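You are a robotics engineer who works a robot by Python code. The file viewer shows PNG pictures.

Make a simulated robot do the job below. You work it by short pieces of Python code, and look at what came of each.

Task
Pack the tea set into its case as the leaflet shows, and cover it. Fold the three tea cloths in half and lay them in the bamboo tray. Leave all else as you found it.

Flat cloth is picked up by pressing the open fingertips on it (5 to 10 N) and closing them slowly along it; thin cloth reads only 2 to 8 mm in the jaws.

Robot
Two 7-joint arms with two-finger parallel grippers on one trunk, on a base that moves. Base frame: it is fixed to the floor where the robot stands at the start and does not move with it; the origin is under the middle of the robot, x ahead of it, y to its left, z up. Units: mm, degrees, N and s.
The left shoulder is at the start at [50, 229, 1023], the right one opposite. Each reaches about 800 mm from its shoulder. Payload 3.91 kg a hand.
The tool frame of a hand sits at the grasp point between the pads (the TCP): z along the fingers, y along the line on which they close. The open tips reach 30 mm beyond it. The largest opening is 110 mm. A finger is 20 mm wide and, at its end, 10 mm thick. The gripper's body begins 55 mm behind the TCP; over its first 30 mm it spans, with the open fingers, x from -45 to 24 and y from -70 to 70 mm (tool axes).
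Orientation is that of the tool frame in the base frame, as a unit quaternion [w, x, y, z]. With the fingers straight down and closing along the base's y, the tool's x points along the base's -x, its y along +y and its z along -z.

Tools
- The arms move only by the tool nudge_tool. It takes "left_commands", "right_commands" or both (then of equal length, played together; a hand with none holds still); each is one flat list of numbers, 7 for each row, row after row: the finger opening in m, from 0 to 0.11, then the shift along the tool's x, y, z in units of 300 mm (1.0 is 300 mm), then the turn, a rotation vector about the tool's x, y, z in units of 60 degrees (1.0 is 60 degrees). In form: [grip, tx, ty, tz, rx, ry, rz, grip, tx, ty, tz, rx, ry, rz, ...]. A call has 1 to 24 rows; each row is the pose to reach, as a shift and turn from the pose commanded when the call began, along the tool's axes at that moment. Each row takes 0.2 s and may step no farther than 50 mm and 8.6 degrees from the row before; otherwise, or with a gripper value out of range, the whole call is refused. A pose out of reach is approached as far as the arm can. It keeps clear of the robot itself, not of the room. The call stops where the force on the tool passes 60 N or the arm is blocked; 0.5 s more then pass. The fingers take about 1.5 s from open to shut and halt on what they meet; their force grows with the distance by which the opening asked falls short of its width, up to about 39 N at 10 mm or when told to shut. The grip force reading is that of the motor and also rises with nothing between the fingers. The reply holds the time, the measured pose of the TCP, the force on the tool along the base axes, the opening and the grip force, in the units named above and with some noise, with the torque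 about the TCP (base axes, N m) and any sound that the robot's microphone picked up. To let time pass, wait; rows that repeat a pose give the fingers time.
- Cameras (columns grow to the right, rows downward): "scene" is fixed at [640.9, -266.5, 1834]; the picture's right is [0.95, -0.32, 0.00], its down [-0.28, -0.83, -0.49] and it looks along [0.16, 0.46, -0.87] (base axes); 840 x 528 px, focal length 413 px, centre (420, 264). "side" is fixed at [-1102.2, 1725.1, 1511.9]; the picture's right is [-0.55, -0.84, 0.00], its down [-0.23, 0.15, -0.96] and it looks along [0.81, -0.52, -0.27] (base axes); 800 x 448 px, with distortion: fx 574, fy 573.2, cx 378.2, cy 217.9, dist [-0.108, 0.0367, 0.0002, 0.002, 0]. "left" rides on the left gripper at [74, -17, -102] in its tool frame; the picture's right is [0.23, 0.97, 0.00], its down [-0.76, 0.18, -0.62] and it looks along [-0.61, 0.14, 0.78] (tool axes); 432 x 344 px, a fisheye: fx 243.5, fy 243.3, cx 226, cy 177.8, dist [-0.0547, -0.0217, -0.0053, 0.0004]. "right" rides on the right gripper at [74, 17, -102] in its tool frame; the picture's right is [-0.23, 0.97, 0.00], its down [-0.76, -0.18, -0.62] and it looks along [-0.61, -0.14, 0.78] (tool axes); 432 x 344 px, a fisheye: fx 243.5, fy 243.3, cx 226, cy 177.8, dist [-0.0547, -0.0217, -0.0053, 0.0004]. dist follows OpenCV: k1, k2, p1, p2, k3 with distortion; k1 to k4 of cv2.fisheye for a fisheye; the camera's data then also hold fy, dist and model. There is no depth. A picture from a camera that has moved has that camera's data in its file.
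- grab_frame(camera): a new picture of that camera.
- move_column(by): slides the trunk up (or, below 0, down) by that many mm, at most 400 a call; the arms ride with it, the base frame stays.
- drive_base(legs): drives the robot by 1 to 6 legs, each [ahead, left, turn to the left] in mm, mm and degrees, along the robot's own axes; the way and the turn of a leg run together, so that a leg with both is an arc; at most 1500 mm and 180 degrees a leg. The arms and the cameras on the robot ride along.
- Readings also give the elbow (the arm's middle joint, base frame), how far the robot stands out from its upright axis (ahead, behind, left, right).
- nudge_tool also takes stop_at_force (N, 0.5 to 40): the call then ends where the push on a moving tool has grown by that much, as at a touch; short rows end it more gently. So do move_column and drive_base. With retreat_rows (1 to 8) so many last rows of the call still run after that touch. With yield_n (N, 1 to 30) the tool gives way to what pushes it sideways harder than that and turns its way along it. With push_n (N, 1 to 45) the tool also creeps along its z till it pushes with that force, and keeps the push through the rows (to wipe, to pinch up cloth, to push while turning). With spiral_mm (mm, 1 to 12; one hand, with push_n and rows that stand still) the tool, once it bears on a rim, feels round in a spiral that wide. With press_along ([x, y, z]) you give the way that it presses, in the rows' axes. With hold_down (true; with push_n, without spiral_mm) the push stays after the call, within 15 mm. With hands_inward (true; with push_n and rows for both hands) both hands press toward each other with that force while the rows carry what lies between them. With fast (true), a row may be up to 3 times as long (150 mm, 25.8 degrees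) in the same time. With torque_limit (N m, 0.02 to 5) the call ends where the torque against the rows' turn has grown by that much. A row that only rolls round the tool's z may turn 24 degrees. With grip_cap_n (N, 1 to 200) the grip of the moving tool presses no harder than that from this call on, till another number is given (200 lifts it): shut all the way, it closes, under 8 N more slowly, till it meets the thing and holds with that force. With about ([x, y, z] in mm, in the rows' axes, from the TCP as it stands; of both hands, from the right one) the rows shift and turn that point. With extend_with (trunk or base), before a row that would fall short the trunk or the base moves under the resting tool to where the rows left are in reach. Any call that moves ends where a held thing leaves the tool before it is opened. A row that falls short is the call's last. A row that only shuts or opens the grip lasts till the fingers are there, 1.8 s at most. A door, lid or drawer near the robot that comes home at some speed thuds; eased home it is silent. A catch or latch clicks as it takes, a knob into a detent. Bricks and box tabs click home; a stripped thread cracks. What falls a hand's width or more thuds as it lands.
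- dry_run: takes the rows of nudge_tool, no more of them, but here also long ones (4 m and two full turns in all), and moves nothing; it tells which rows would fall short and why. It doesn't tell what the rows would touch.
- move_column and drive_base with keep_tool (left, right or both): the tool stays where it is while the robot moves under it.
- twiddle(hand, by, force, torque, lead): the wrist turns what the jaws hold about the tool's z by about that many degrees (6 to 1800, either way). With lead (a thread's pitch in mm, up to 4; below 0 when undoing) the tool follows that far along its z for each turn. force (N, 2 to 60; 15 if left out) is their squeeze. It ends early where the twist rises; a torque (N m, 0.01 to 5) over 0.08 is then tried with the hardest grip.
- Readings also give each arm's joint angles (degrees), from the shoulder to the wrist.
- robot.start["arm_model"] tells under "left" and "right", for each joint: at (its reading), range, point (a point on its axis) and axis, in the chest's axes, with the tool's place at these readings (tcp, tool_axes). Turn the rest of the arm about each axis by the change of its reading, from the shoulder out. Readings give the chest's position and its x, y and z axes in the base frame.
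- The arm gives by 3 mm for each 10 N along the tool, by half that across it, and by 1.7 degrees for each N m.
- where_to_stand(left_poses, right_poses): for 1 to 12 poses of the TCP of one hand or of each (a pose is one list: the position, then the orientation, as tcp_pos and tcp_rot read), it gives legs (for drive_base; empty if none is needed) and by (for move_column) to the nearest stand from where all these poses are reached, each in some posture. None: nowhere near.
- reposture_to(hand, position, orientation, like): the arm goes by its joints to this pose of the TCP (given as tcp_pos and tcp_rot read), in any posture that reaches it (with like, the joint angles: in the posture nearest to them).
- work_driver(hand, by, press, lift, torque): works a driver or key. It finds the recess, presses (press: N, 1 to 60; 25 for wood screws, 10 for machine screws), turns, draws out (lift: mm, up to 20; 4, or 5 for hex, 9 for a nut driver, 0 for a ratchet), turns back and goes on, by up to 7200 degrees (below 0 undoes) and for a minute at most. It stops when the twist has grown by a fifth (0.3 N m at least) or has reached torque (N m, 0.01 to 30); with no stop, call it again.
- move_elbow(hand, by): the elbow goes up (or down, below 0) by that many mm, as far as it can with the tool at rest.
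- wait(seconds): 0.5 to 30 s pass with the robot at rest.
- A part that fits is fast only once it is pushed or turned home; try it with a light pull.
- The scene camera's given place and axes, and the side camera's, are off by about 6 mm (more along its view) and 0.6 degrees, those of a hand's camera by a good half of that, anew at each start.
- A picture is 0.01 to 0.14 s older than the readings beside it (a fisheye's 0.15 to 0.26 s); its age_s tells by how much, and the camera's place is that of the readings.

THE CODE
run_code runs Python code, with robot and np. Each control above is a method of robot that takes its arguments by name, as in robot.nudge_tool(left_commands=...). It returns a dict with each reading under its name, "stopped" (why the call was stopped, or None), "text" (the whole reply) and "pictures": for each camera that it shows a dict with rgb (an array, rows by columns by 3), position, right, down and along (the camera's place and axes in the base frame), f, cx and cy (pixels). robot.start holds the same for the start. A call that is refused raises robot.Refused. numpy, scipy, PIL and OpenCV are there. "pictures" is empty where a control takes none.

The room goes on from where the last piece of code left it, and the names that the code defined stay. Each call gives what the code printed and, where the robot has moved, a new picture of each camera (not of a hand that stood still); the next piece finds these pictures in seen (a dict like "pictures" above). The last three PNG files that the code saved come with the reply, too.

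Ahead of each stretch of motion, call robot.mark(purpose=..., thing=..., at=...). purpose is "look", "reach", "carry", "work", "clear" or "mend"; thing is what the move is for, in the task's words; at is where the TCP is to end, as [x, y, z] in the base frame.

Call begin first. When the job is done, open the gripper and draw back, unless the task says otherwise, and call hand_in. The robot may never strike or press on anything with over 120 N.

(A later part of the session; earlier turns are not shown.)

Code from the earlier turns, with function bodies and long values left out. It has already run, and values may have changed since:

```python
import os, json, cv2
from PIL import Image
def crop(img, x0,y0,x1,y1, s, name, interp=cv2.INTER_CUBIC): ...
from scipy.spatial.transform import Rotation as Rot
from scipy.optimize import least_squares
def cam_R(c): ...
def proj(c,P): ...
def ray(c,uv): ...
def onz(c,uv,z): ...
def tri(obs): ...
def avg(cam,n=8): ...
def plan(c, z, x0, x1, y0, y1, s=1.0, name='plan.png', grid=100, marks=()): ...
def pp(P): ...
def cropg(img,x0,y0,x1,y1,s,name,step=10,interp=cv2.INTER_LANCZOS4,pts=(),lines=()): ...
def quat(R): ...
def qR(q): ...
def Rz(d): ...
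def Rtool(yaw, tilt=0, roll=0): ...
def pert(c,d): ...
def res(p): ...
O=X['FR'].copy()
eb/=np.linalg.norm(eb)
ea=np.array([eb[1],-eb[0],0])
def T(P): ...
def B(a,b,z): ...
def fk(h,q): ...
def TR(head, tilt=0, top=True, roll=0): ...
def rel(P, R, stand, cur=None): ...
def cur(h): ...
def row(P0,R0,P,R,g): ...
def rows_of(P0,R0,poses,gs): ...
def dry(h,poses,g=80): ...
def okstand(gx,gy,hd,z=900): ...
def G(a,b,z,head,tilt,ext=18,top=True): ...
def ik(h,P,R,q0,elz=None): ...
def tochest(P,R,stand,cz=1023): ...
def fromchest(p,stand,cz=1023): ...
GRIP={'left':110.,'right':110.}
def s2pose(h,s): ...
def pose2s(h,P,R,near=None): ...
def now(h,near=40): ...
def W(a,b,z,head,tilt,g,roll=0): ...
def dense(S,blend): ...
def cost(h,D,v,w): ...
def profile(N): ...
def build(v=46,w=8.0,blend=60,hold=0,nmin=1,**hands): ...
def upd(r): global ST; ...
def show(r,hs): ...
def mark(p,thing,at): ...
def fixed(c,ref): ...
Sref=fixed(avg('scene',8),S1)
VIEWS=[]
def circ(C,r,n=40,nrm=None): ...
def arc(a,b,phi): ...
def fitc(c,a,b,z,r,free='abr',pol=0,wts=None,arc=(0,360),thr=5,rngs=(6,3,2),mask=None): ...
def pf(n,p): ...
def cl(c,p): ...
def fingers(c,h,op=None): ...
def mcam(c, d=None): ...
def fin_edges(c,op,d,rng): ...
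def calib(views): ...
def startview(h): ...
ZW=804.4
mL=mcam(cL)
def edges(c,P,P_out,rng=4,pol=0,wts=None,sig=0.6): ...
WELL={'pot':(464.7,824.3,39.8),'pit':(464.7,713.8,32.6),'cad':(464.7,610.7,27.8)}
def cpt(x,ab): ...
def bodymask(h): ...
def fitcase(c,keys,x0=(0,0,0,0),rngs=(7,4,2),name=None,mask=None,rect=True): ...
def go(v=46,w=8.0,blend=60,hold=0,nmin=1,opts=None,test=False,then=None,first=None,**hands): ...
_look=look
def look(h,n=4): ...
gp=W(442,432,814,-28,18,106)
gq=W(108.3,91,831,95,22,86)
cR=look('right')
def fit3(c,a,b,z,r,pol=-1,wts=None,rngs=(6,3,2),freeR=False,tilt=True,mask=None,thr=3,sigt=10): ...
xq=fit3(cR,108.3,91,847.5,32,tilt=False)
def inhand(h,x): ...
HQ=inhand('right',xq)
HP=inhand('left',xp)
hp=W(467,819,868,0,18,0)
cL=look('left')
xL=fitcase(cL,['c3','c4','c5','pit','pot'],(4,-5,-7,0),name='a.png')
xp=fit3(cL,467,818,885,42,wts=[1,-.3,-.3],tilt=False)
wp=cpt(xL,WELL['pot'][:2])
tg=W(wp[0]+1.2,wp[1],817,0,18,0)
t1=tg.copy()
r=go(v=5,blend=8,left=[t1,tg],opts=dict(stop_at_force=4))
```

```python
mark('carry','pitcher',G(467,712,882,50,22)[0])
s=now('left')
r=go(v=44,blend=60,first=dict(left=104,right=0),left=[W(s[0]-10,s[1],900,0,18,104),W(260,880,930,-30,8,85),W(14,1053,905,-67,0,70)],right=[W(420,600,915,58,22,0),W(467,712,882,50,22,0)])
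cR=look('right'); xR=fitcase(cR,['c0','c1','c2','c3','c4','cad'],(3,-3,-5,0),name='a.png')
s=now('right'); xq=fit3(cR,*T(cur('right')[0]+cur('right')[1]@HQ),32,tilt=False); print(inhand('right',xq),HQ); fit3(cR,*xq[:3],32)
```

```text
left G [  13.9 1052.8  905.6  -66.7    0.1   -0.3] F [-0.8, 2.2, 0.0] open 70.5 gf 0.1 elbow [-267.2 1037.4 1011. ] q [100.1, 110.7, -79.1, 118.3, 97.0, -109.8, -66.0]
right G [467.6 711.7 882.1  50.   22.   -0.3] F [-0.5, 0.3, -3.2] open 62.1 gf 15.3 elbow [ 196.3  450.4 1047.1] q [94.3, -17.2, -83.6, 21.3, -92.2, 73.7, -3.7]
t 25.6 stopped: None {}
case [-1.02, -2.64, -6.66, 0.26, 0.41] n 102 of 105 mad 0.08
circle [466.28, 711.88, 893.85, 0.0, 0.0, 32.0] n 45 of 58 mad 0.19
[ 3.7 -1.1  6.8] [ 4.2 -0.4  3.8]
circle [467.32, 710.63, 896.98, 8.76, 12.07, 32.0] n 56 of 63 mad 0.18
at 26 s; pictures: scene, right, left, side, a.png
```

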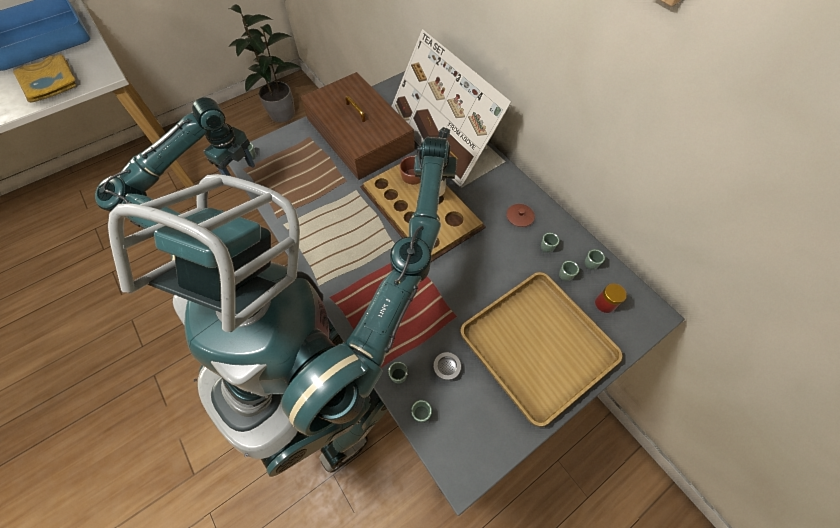

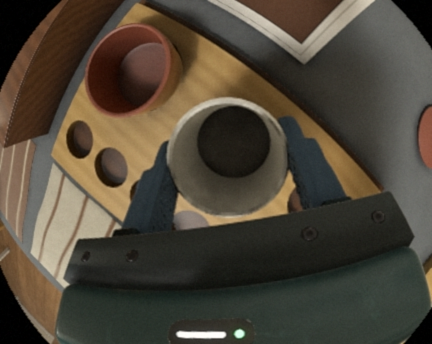

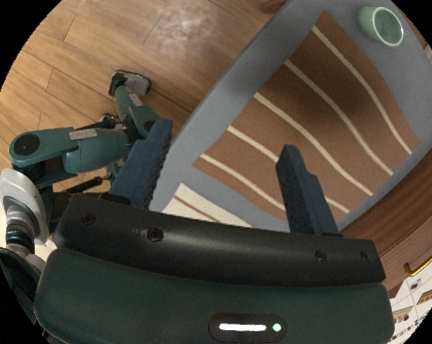

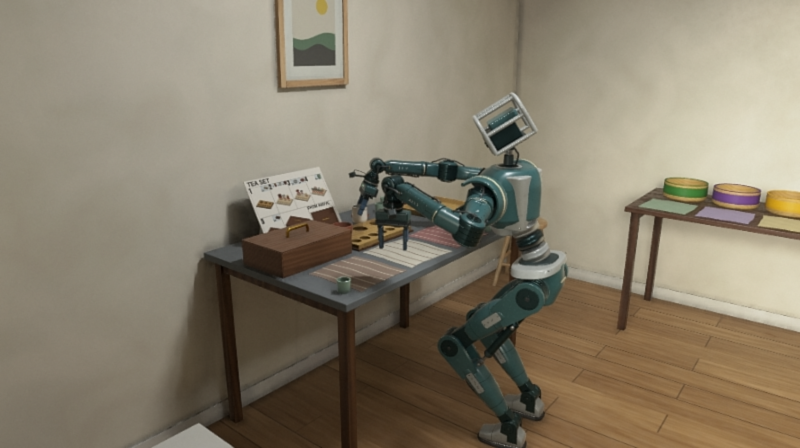

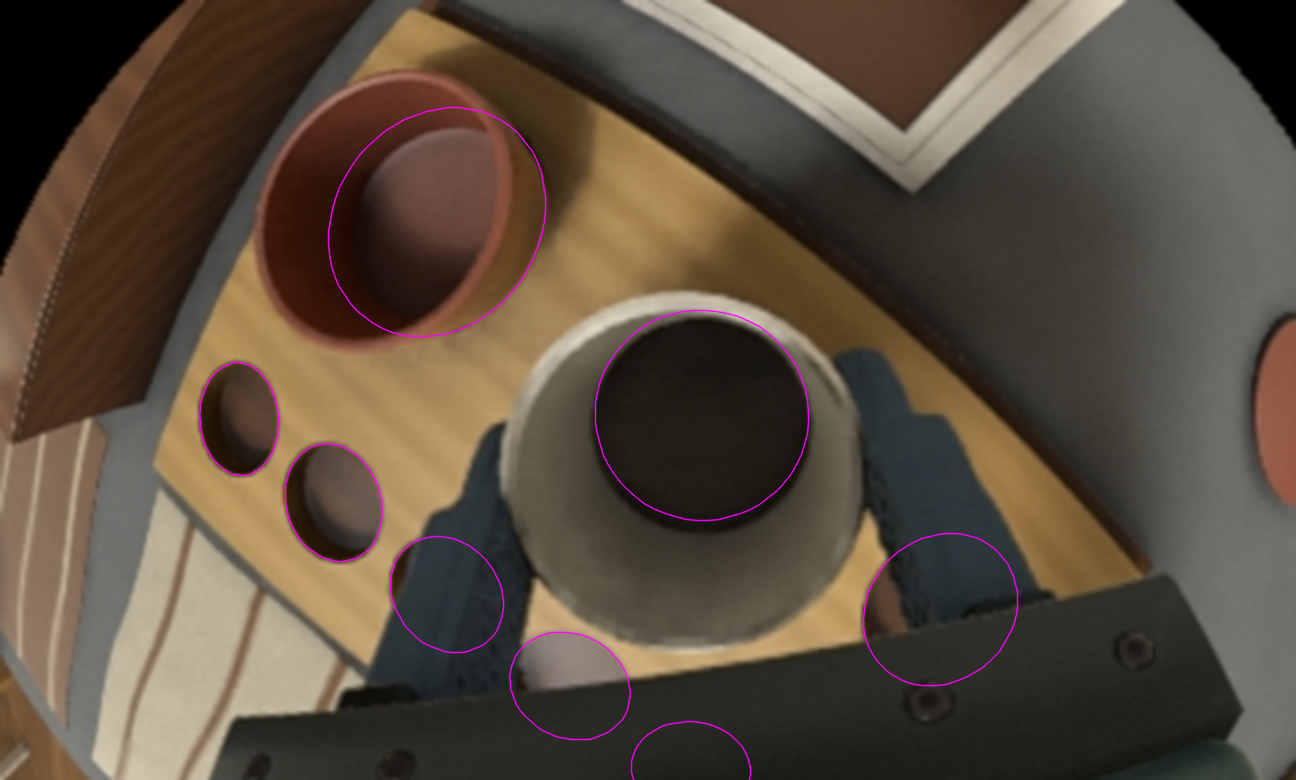

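```python
RECT=dict(back=524.4,front=314.5,left=889.5,right=549.0)
def B2(ab,z): return O+ab[:,:1]*ea+ab[:,1:]*eb+np.array([0,0,z])
def fitcase(c,keys,x0=(0,0,0,0),rngs=(6,3,2),name=None,mask=None,rect=True,quiet=False):
    x=np.array(x0,float); an=np.radians(np.arange(0,360,6)); d2=np.c_[np.cos(an),np.sin(an)]
    cp=T(c['position']); sides={}
    ta=np.linspace(RECT['front']+6,RECT['back']-6,40); tb=np.linspace(RECT['right']+6,RECT['left']-6,60)
    allS=dict(back=(np.c_[0*tb+RECT['back'],tb],[1,0]),front=(np.c_[0*tb+RECT['front'],tb],[-1,0]),left=(np.c_[ta,0*ta+RECT['left']],[0,1]),right=(np.c_[ta,0*ta+RECT['right']],[0,-1]))
    for k,(P,n) in allS.items():
        if rect and (cp[:2]-P[0])@np.array(n)<-5: sides[k]=(P,np.array(n,float))
    def good(e,s):
        ok=s>4
        if 'hand' in c: ok&=bodymask(c['hand'])(e)
        if mask is not None: ok&=mask(e)
        return ok
    for rng in rngs:
        E={}; F={}
        for k in keys:
            a,b,r=WELL[k]; ctr=cpt(x,[a,b])
            e,s=edges(c,B2(ctr+d2*r,ZW+x[2]),B2(ctr+d2*(r+1),ZW+x[2]),rng,1,[1,0.8,-0.8]); ok=good(e,s)
            if ok.sum()>5: E[k]=e[ok]
        for k,(P,n) in sides.items():
            e,s=edges(c,B2(cpt(x,P),ZW+x[2]),B2(cpt(x,P+n),ZW+x[2]),rng,-1,[1,0.8,-0.8]); ok=good(e,s)
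            if ok.sum()>5: F[k]=e[ok]
        def parts(y):
            r={}
            for k,e in E.items():
                Q=T(onz(c,e,ZW+y[2]))[:,:2]; r[k]=np.linalg.norm(Q-cpt(y,WELL[k][:2]),axis=1)-WELL[k][2]-y[4]
            for k,e in F.items():
                P,n=sides[k]; Q=T(onz(c,e,ZW+y[2]))[:,:2]; r[k]=(Q-cpt(y,P[0]))@(cpt(y,P[0]+n)-cpt(y,P[0]))
            return r
        f=lambda y: np.r_[np.concatenate(list(parts(y).values())),(y[4]-0.35)*3,y[3]*1.0]
        so=least_squares(f,np.r_[x[:4],0.35],loss='cauchy',f_scale=0.4 if rng<5 else 1.5); x=so.x
    print('case',np.round(x,2).tolist(),{k:(int((abs(v)<1).sum()),round(float(np.median(v)),1)) for k,v in parts(x).items()})
    c['caselines']=[proj(c,B2(cpt(x,WELL[k][:2])+np.vstack([d2,d2[:1]])*WELL[k][2],ZW+x[2])) for k in WELL]+[proj(c,B2(cpt(x,P),ZW+x[2])) for P,n in allS.values()]
    if name: cropg(c['rgb'],0,0,432,260,3,name,step=0,lines=c['caselines'])
    return x
fitcase(Sref,list(WELL),rngs=(3,2))
fitcase(mL,['c0','c1','c2','c3','cad','pit'],(5,-5,-8,0))
fitcase(cL,['c5','pit','pot','cad'],xL[:4])
fitcase(cR,['c4','c5','c3','cad'],xR[:4],rect=False)
xR=fitcase(cR,['c4','c5','c3','cad'],xR[:4],name='a.png')
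c0=[v for v in VIEWS if v['hand']=='right'][1]
Image.fromarray(np.hstack([cv2.resize(v['rgb'][85:230,150:305],None,fx=4,fy=4,interpolation=cv2.INTER_CUBIC) for v in (c0,cR)])).save('b.png')
```

```text
case [-0.68, -1.11, 1.82, -0.01, -0.17] {'pot': (55, -0.1), 'pit': (57, 0.1), 'cad': (58, -0.0), 'c0': (60, -0.0), 'c1': (60, 0.0), 'c2': (60, -0.1), 'c3': (60, 0.0), 'c4': (60, 0.1), 'c5': (59, -0.0), 'back': (60, 0.3), 'left': (39, 0.5)}
case [5.61, -4.75, -7.94, -0.2, 0.4] {'c0': (60, 0.1), 'c1': (60, 0.1), 'c2': (60, 0.0), 'c3': (22, -0.4), 'cad': (59, -0.1), 'pit': (60, -0.0), 'back': (37, -0.3)}
case [3.03, -1.23, -8.66, -0.25, 0.3] {'c5': (21, -0.1), 'pit': (60, 0.2), 'pot': (32, 0.0), 'cad': (46, -0.2), 'back': (35, -0.0), 'left': (28, 0.2), 'right': (5, -0.5)}
case [-1.0, -2.63, -6.53, 0.22, 0.38] {'c4': (60, 0.0), 'c5': (60, -0.0), 'c3': (15, -0.1), 'cad': (9, 0.1)}
case [-0.35, -3.35, -5.01, 0.09, 0.27] {'c4': (60, -0.0), 'c5': (60, -0.1), 'c3': (14, 0.3), 'back': (57, -0.0), 'front': (23, 0.1), 'left': (27, 0.2)}
at 26 s; pictures: a.png, b.png
```

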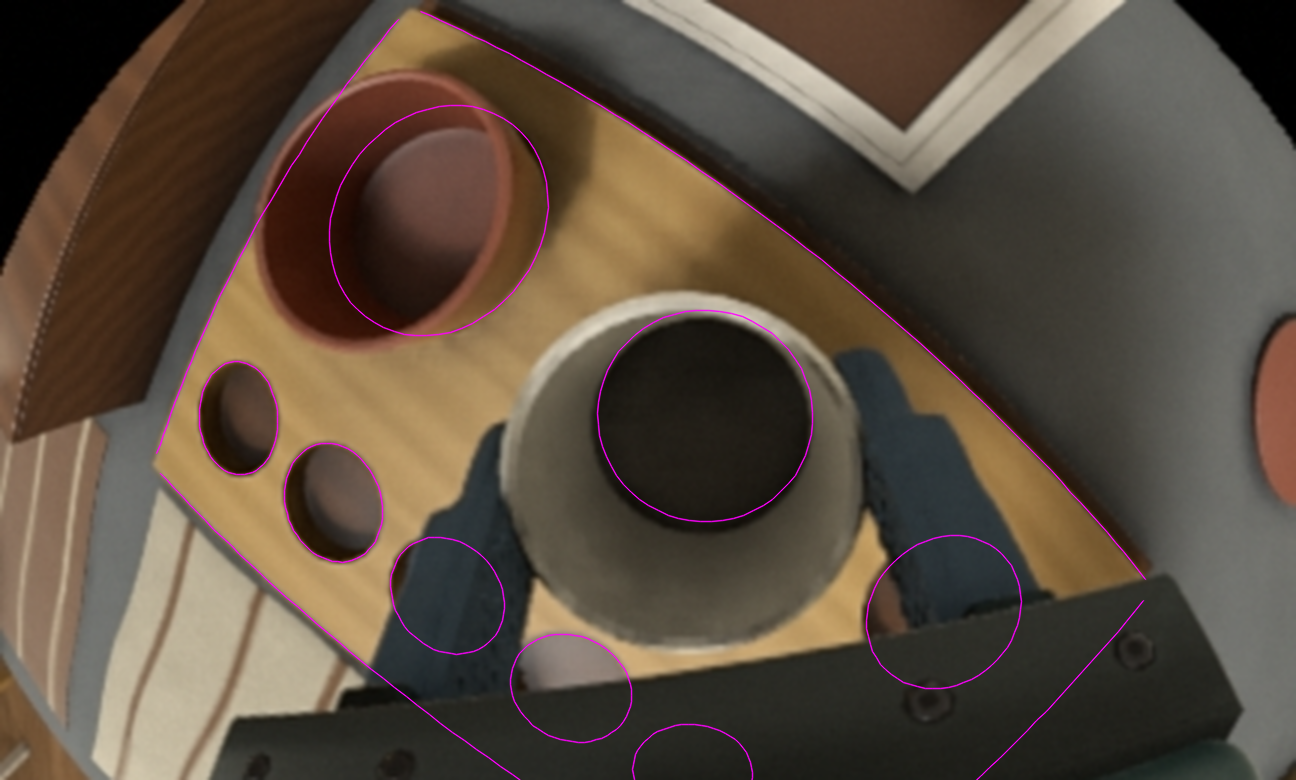

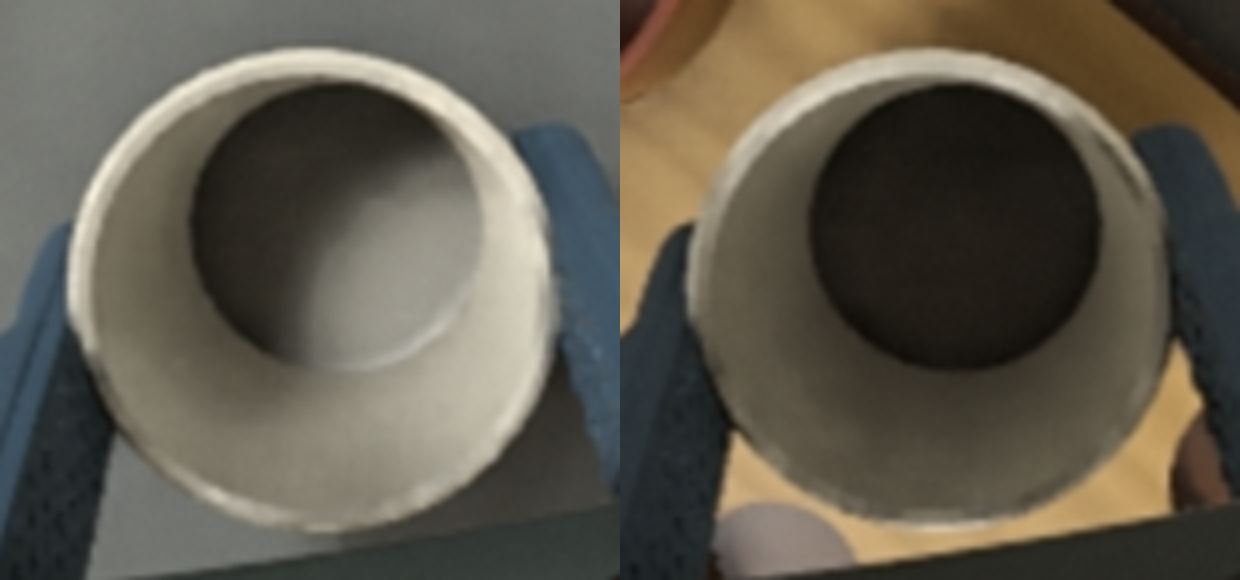

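```python
def held(h,H): P,R=cur(h); return T(P+R@H)
q=held('right',HQ); print(q)
xb=fit3(cR,q[0],q[1],q[2]-66,25,pol=1,freeR=True,tilt=False)
def place(h,obj_ab,target_ab,z_al,z_end,thing,force=4,head=None,tilt=None):
    s=now(h); d=np.array(target_ab)-np.array(obj_ab)[:2]; print('shift',d)
    tg=s.copy(); tg[:2]+=d; tg[2]=z_end; tg[5]=0
    if tilt is not None: tg[4]=tilt
    t1=tg.copy(); t1[2]=z_al
    mark('carry',thing,s2pose(h,tg)[0])
    return go(v=5,blend=8,opts=dict(stop_at_force=force),**{h:[t1,tg]})
r=place('right',(q[:2]+xb[:2])/2,cpt(xR,WELL['pit'][:2]),865,835,'pitcher')
```

```text
[466.4 711.  896.9]
circle [465.82, 711.09, 830.87, 0.0, 0.0, 28.56] n 79 of 90 mad 0.1
shift [-1.7 -0.5]
right G [466.2 712.2 835.3  49.9  22.    0.1] F [0.1, -0.3, 0.1] open 62.1 gf 15.1 elbow [ 202.1  441.3 1022.1] q [89.5, -15.4, -85.4, 25.2, -93.8, 69.5, -1.8]
t 28.1 stopped: None {}
at 28 s; pictures: scene, right, side
```

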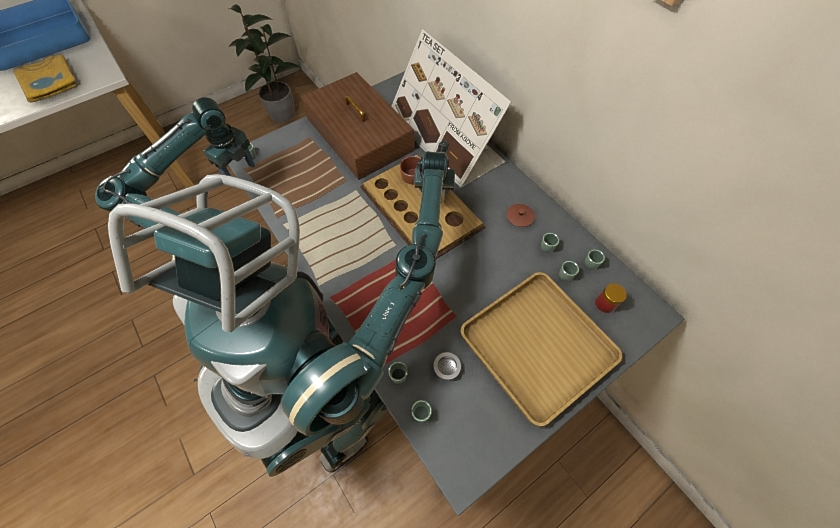

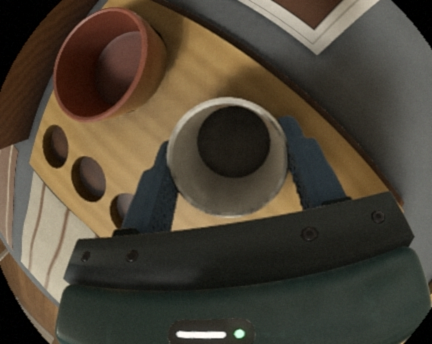

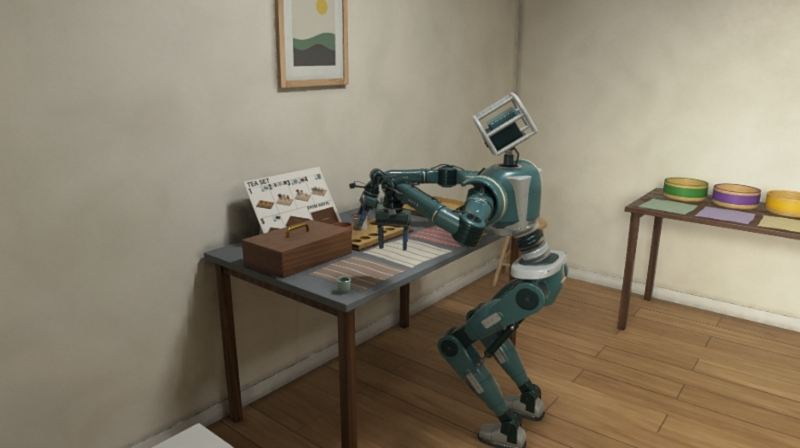

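```python
cR=look('right'); x2=fitcase(cR,['c4','c5','c3'],(0,-3,-7,0)); q=held('right',HQ); print('rim over insert',q[2]-ZW-x2[2],q[:2]-cpt(x2,WELL['pit'][:2]))
if 52<q[2]-ZW-x2[2]<59:
    s=now('right'); hv=W(620,157,900,-12,40,80)
    mark('reach','caddy',s2pose('right',hv)[0])
    r=go(v=44,blend=50,first=dict(right=80),right=[W(s[0]-8,s[1]-10,905,50,23,80),W(520,420,925,15,32,80),hv])
    cR=look('right'); p=fit3(cR,634,154,848,26.8,wts=[1,1,-2],tilt=False)
    cropg(cR['rgb'],60,0,400,260,3,'a.png',step=0,lines=[cR['line']])
```

```text
case [-1.62, -2.33, -7.06, 0.2, 0.3] {'c4': (60, -0.0), 'c5': (60, -0.1), 'c3': (26, 0.2), 'back': (43, -0.0), 'front': (13, -0.7), 'left': (20, 0.4)}
rim over insert 52.739613276414225 [ 1.9 -0.2]
right G [621.6 157.1 898.  -11.8  39.6   0.1] F [0.1, -0.5, -0.6] open 80.0 gf 0.0 elbow [ 194.   147.7 1033.9] q [92.5, 41.1, -86.7, 44.0, -108.7, 58.4, 26.4]
t 32.2 stopped: None {}
circle [636.11, 151.41, 850.92, -0.0, -0.0, 26.8] n 88 of 90 mad 0.09
at 32 s; pictures: scene, right, side, a.png
```

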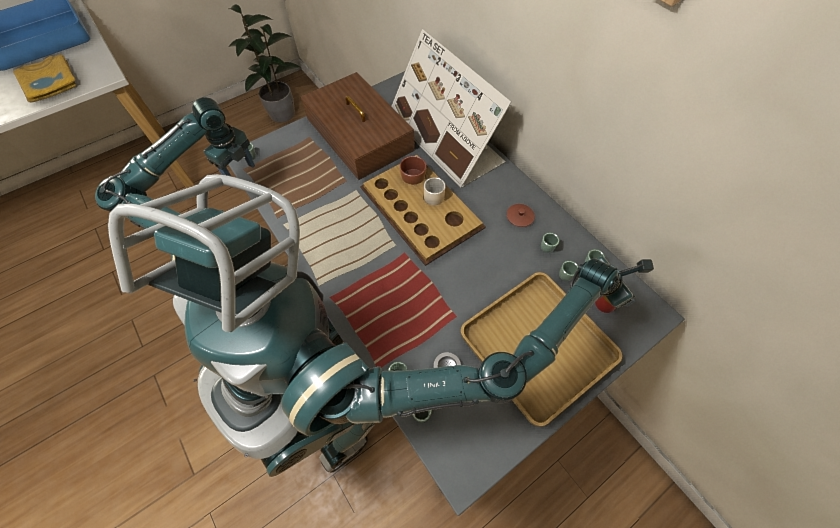

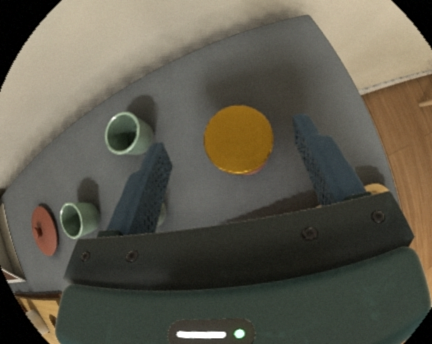

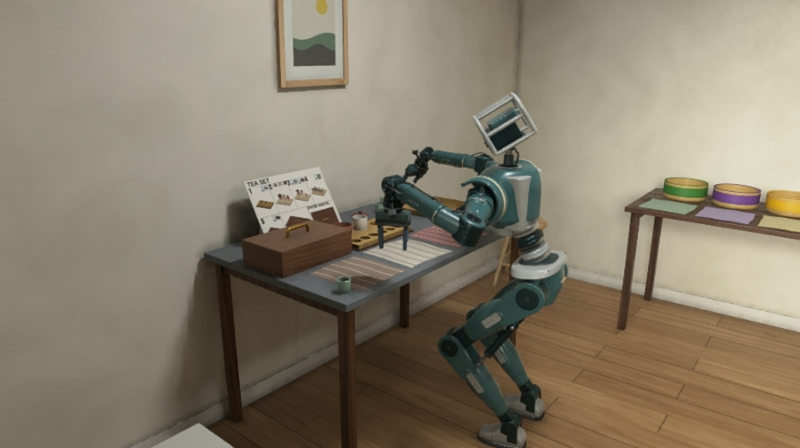

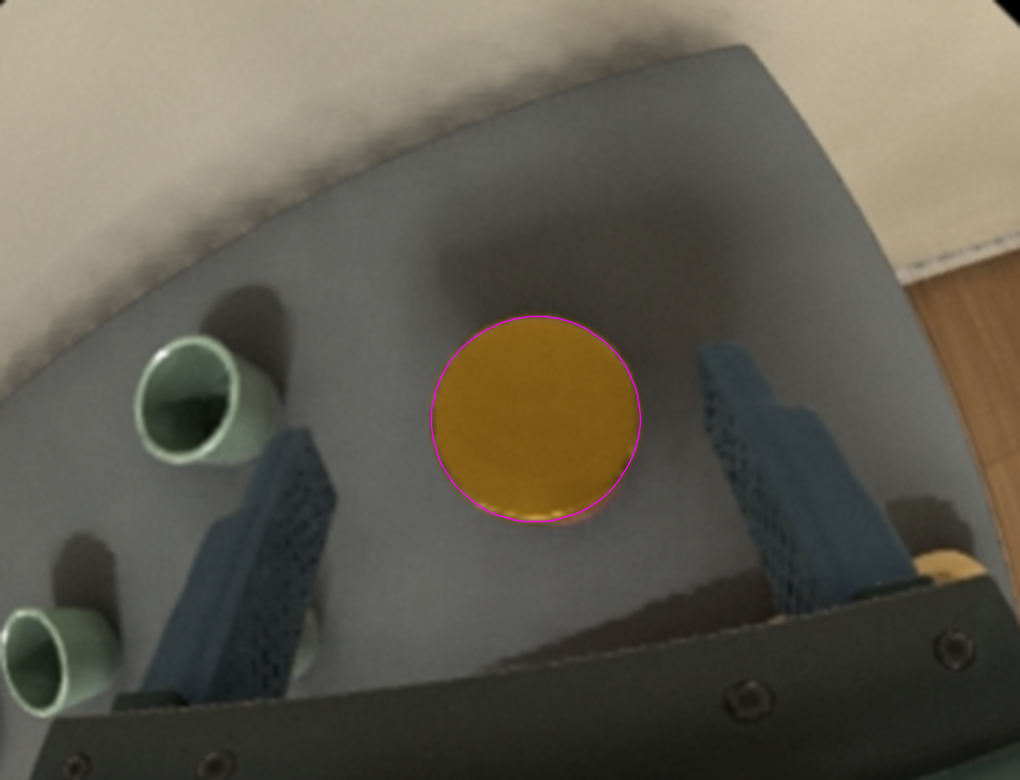

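```python
g=W(636.1,151.4,820,-12,39,74)
mark('reach','caddy',s2pose('right',g)[0])
r=go(v=30,blend=30,hold=1,right=[W(633,152,865,-12,39,78),g],then=dict(right=0),opts=dict(grip_cap_n=18))
cR=look('right'); xc=fit3(cR,636,151.4,850,26.8,wts=[1,1,-2],tilt=False); HC=inhand('right',xc); print(HC)
cropg(cR['rgb'],60,0,400,260,3,'a.png',step=0,lines=[cR['line']]);
```

```text
right G [637.  151.1 820.1 -12.1  39.4  -0. ] F [0.1, -0.4, -0.4] open 54.1 gf 14.6 elbow [207.8 176.1 998.9] q [84.5, 35.3, -85.9, 31.9, -107.0, 49.3, 22.0]
t 35.1 stopped: None {}
circle [634.87, 152.46, 848.32, -0.0, -0.0, 26.8] n 88 of 90 mad 0.05
[16.1 -0.8 -5.3]
at 35 s; pictures: scene, right, side, a.png
```

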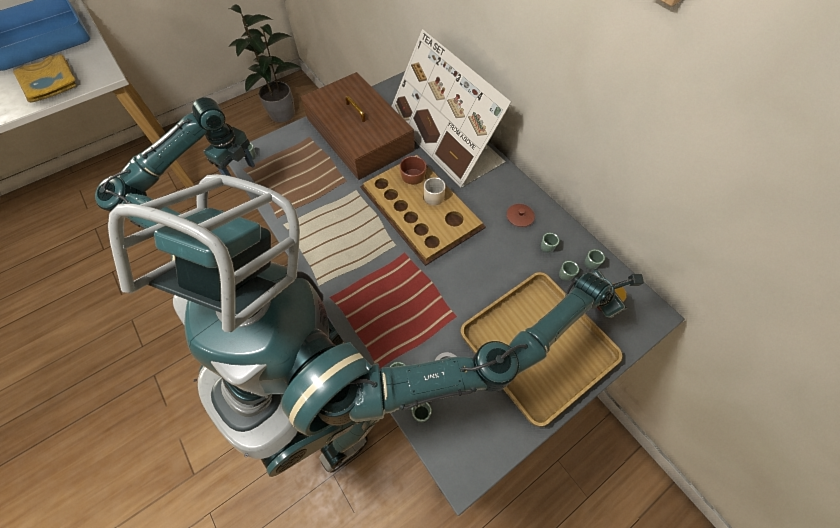

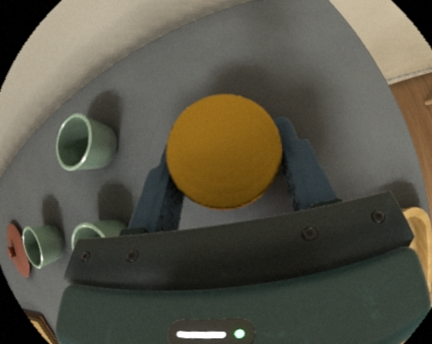

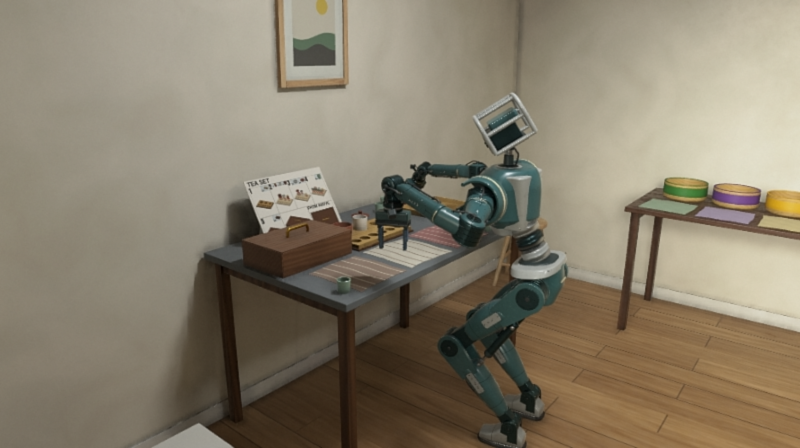

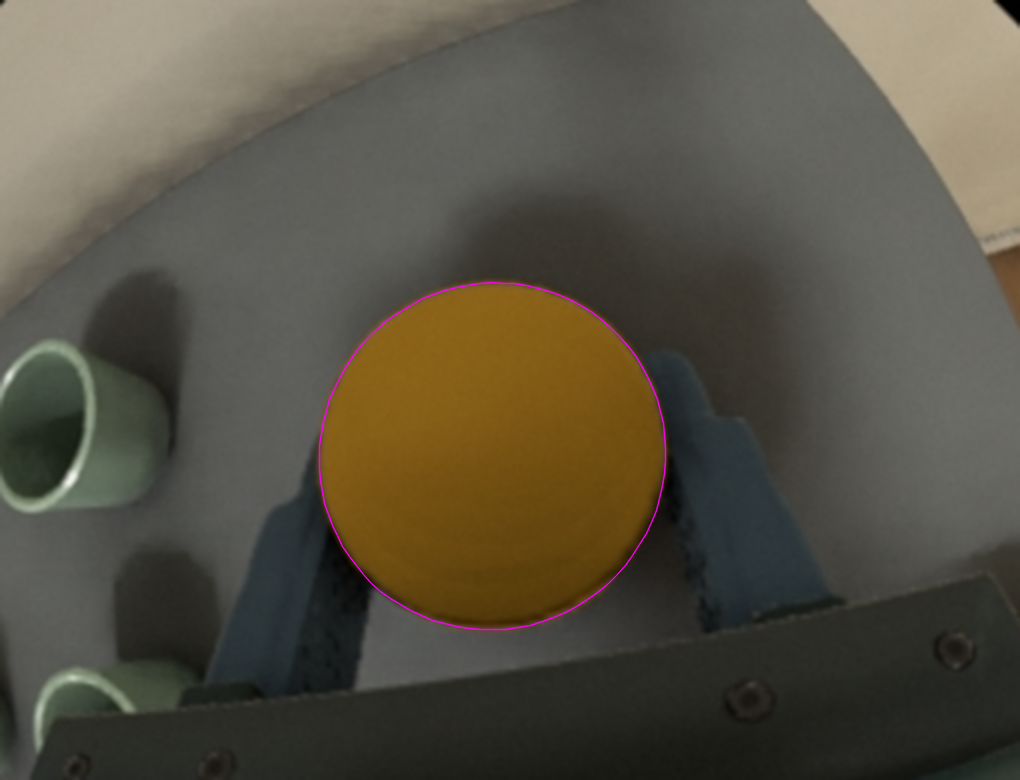

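```python
hv=W(465,609.5,862,50,39.3,0)
mark('carry','caddy',s2pose('right',hv)[0])
r=go(v=42,blend=45,right=[W(635,152,890,-12,39.3,0),W(490,540,895,40,39.3,0),hv])
cR=look('right',6); xR=fitcase(cR,['c0','c1','c2','c3','c4','c5'],(-1,-3,-6,0),name='a.png')
xc=fit3(cR,*held('right',HC),26.8,pol=0,tilt=False,rngs=(2,1.5)); print(inhand('right',xc),HC,cpt(xR,WELL['cad'][:2]))
cropg(cR['rgb'],140,70,310,230,6,'b.png',step=0,lines=[cR['line']]);
```

```text
right G [464.7 609.2 862.8  50.1  39.4   0.2] F [0.0, -0.3, -0.7] open 54.1 gf 19.2 elbow [ 230.7  247.4 1012. ] q [87.2, 21.5, -86.0, 77.6, -103.5, 54.2, 16.7]
t 38.6 stopped: None {}
case [4.17, -1.93, -4.14, 0.15, 0.09] {'c1': (11, 0.8), 'c2': (60, 0.0), 'c3': (60, -0.0), 'c4': (60, -0.1), 'c5': (57, -0.1), 'back': (60, 0.2), 'front': (38, -0.3), 'left': (5, 1.3)}
circle [463.27, 607.9, 890.95, 0.0, -0.0, 26.8] n 82 of 83 mad 0.09
[16.4 -0.3 -5. ] [16.1 -0.8 -5.3] [469.2 608.9]
at 39 s; pictures: scene, right, side, a.png, b.png
```

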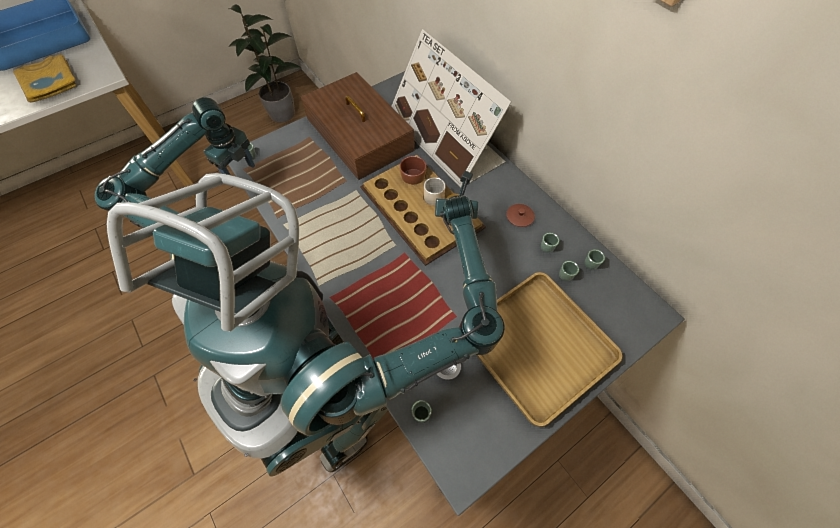

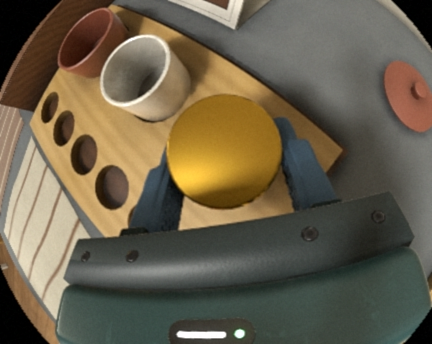

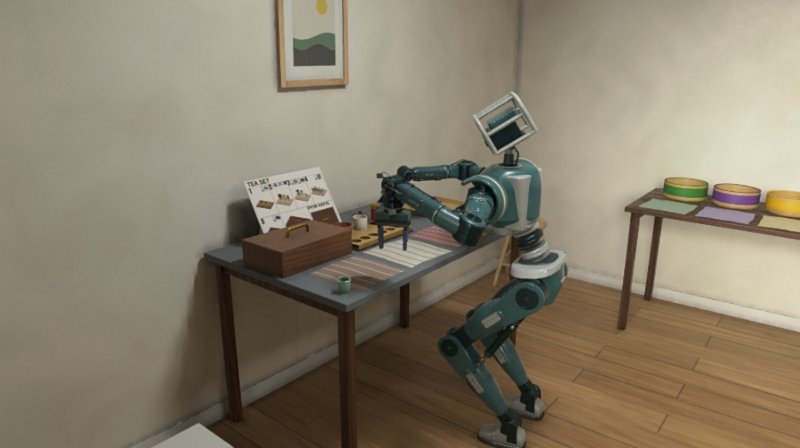

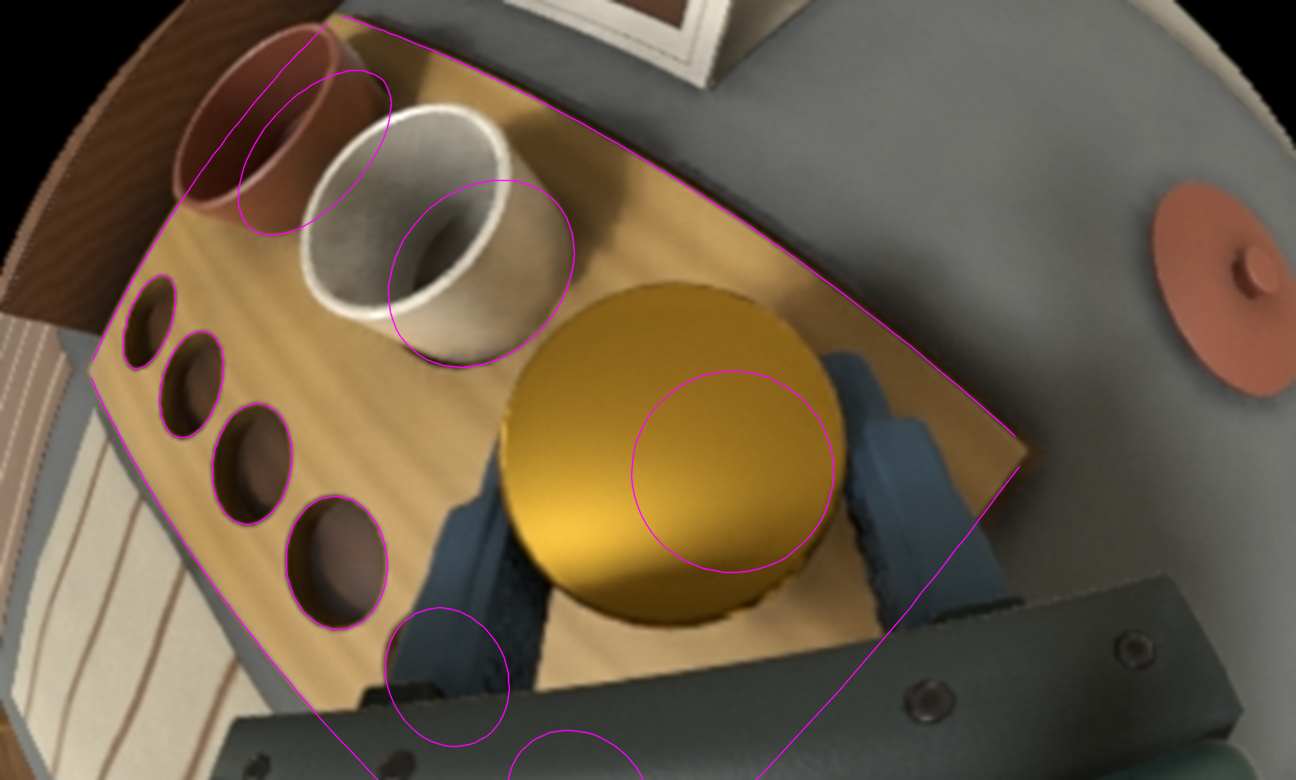

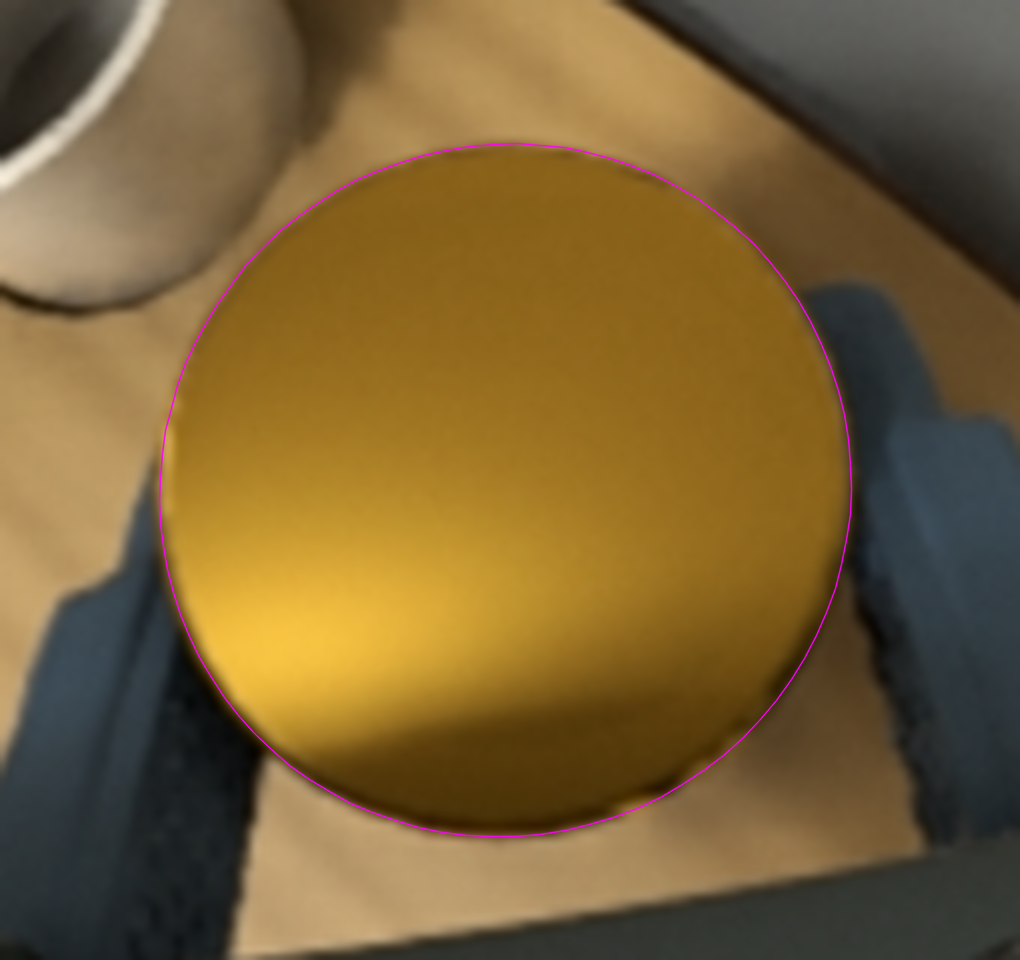

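```python
def fitcase6(c,keys,x0,rngs=(3,2),mask=None,sig=0.6):
    # as fitcase, with the camera's tilt free; returns the tilted camera and the fit
    x=np.r_[x0[:4],0.3,0,0]; an=np.radians(np.arange(0,360,6)); d2=np.c_[np.cos(an),np.sin(an)]; cp=T(c['position'])
    ta=np.linspace(RECT['front']+4,RECT['back']-4,50); tb=np.linspace(RECT['right']+4,RECT['left']-4,70)
    allS=dict(back=(np.c_[0*tb+RECT['back'],tb],[1,0]),front=(np.c_[0*tb+RECT['front'],tb],[-1,0]),left=(np.c_[ta,0*ta+RECT['left']],[0,1]),right=(np.c_[ta,0*ta+RECT['right']],[0,-1]))
    sides={k:(P,np.array(n,float)) for k,(P,n) in allS.items() if (cp[:2]-P[0])@np.array(n)<-5}
    cam=lambda y: pert(c,np.r_[0,0,0,y[5]*ea+y[6]*eb])
    def good(e,s):
        ok=(s>2.5)&bodymask(c['hand'])(e)
        return ok&mask(e) if mask is not None else ok
    for rng in rngs:
        E={}; F={}; m=cam(x)
        for k in keys:
            a,b,r=WELL[k]; ctr=cpt(x,[a,b]); e,s=edges(m,B2(ctr+d2*r,ZW+x[2]),B2(ctr+d2*(r+1),ZW+x[2]),rng,1,[1,0.8,-0.4]); ok=good(e,s)
            if ok.sum()>3: E[k]=e[ok]
        for k,(P,n) in sides.items():
            e,s=edges(m,B2(cpt(x,P),ZW+x[2]),B2(cpt(x,P+n),ZW+x[2]),rng,-1,[1,0.8,-0.4]); ok=good(e,s)
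            if ok.sum()>3: F[k]=e[ok]
        def parts(y):
            r={}; m=cam(y)
            for k,e in E.items():
                Q=T(onz(m,e,ZW+y[2]))[:,:2]; r[k]=np.linalg.norm(Q-cpt(y,WELL[k][:2]),axis=1)-WELL[k][2]-y[4]
            for k,e in F.items():
                P,n=sides[k]; Q=T(onz(m,e,ZW+y[2]))[:,:2]; r[k]=(Q-cpt(y,P[0]))@(cpt(y,P[0]+n)-cpt(y,P[0]))
            return r
        f=lambda y: np.r_[np.concatenate(list(parts(y).values())),(y[4]-0.3)*2,y[3]*.5,y[5:7]*0.3/sig]
        so=least_squares(f,x,loss='cauchy',f_scale=0.4); x=so.x
    print('case6',np.round(x,2).tolist(),{k:(int((abs(v)<1).sum()),round(float(np.median(v)),1)) for k,v in parts(x).items()})
    return cam(x),x
m,x6=fitcase6(cR,['c1','c2','c3','c4','c5'],xR)
xc6=fit3(m,*xc[:3],26.8,pol=0,tilt=False,rngs=(2,1.5)); print('shift6',cpt(x6,WELL['cad'][:2])-xc6[:2],'shift',cpt(xR,WELL['cad'][:2])-xc[:2])
fit3(m,*cpt(x6,WELL['pit'][:2]),ZW+x6[2]+53,32,tilt=False); print(cpt(x6,WELL['pit'][:2]))
```

```text
case6 [1.14, -1.71, -3.38, 0.15, 0.21, -0.05, 0.76] {'c1': (13, 0.5), 'c2': (60, 0.1), 'c3': (60, -0.0), 'c4': (60, -0.0), 'c5': (56, -0.1), 'back': (70, 0.1), 'front': (44, 0.1), 'left': (7, 1.3), 'right': (6, -0.4)}
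circle [461.78, 607.83, 890.87, 0.0, -0.0, 26.8] n 82 of 84 mad 0.1
shift6 [4.3 1.3] shift [5.9 1. ]
circle [467.03, 712.15, 853.1, 0.0, 0.0, 32.0] n 77 of 90 mad 0.12
[465.9 712.2]
at 39 s; pictures: none, as the robot has not moved
```

```python
r=place('right',(0,0),(5.0,1.15),852,822,'caddy')
cR=look('right'); x2=fitcase(cR,['c2','c3','c4','c5'],(3,-2,-5,0)); q=fit3(cR,*held('right',HC),26.8,pol=0,tilt=False,rngs=(3,1.5)); print('top over insert',q[2]-ZW-x2[2],q[:2]-cpt(x2,WELL['cad'][:2]))
```

```text
shift [5.  1.1]
right G [469.3 611.  830.8  50.   39.5   0.4] F [-0.1, -0.1, 0.6] open 54.1 gf 19.0 elbow [230.  251.7 996.1] q [84.1, 20.7, -87.0, 75.7, -105.6, 51.1, 16.2]
t 41.0 stopped: stopped in row 10 (right hand): the force on the tool changed by as much as was asked; the commanded pose now lies on the row's line, as far along as the tool got {}
case [3.69, -2.09, -4.22, 0.0, 0.12] {'c2': (60, 0.1), 'c3': (60, 0.0), 'c4': (60, -0.1), 'c5': (52, -0.0), 'back': (50, 0.2), 'front': (32, -0.4), 'left': (7, 1.1)}
circle [467.99, 609.61, 858.42, 0.0, -0.0, 26.8] n 81 of 82 mad 0.12
top over insert 58.24813262967375 [-0.4  1. ]
at 41 s; pictures: scene, right, side
```

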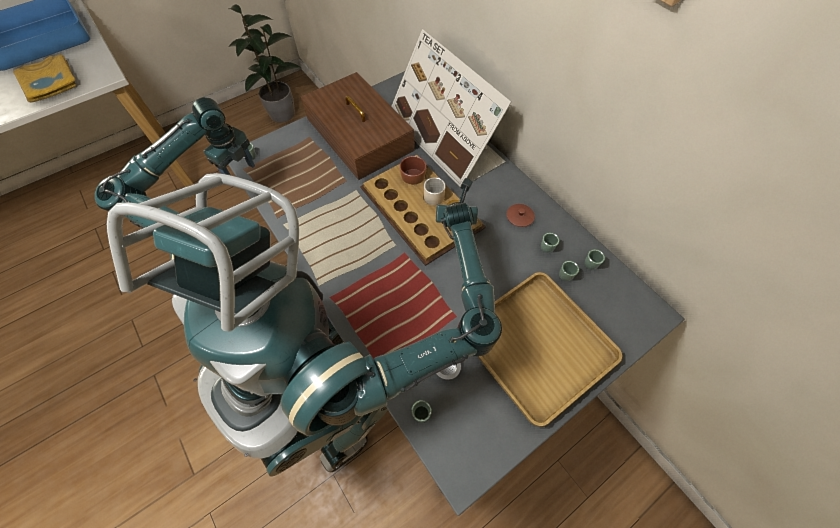

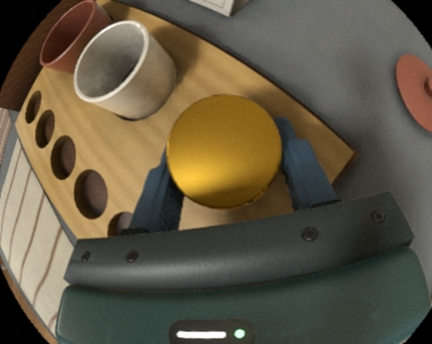

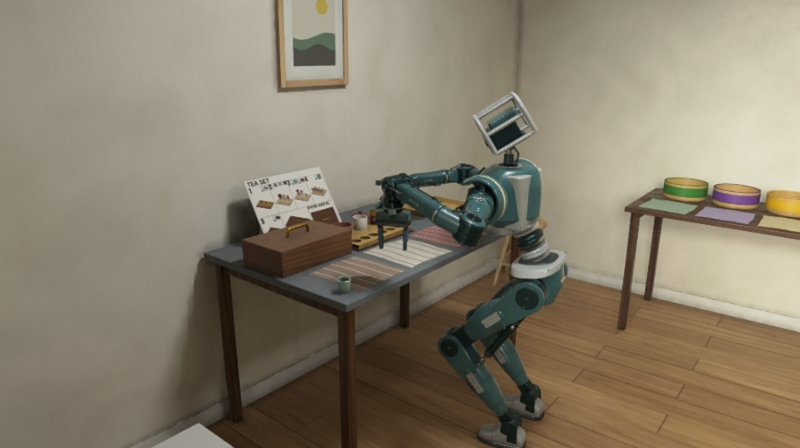

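```python
s=now('right'); hv=W(177,265,850,95,22,90)
mark('reach','strainer',s2pose('right',hv)[0])
r=go(v=44,blend=50,first=dict(right=72),right=[W(s[0]-22,s[1]-26,895,50,38,72),W(230,310,895,88,24,90),hv])
cR=look('right'); xs=fit3(cR,177,265,799,34,tilt=False)
cropg(cR['rgb'],100,20,370,240,4,'a.png',step=0,lines=[cR['line']]); fit3(cR,62,320,821,23.2,tilt=False);
```

```text
right G [174.9 266.4 851.   94.9  21.7  -0.2] F [-0.1, 0.1, 0.8] open 90.4 gf 0.0 elbow [ -46.2   -7.9 1032. ] q [81.3, 96.0, -77.5, 133.0, -70.0, 78.3, -51.4]
t 44.5 stopped: None {}
circle [178.46, 263.88, 797.01, 0.0, -0.0, 34.0] n 90 of 90 mad 0.08
circle [66.67, 317.14, 817.45, -0.0, -0.0, 23.2] n 89 of 90 mad 0.12
at 44 s; pictures: scene, right, side, a.png
```

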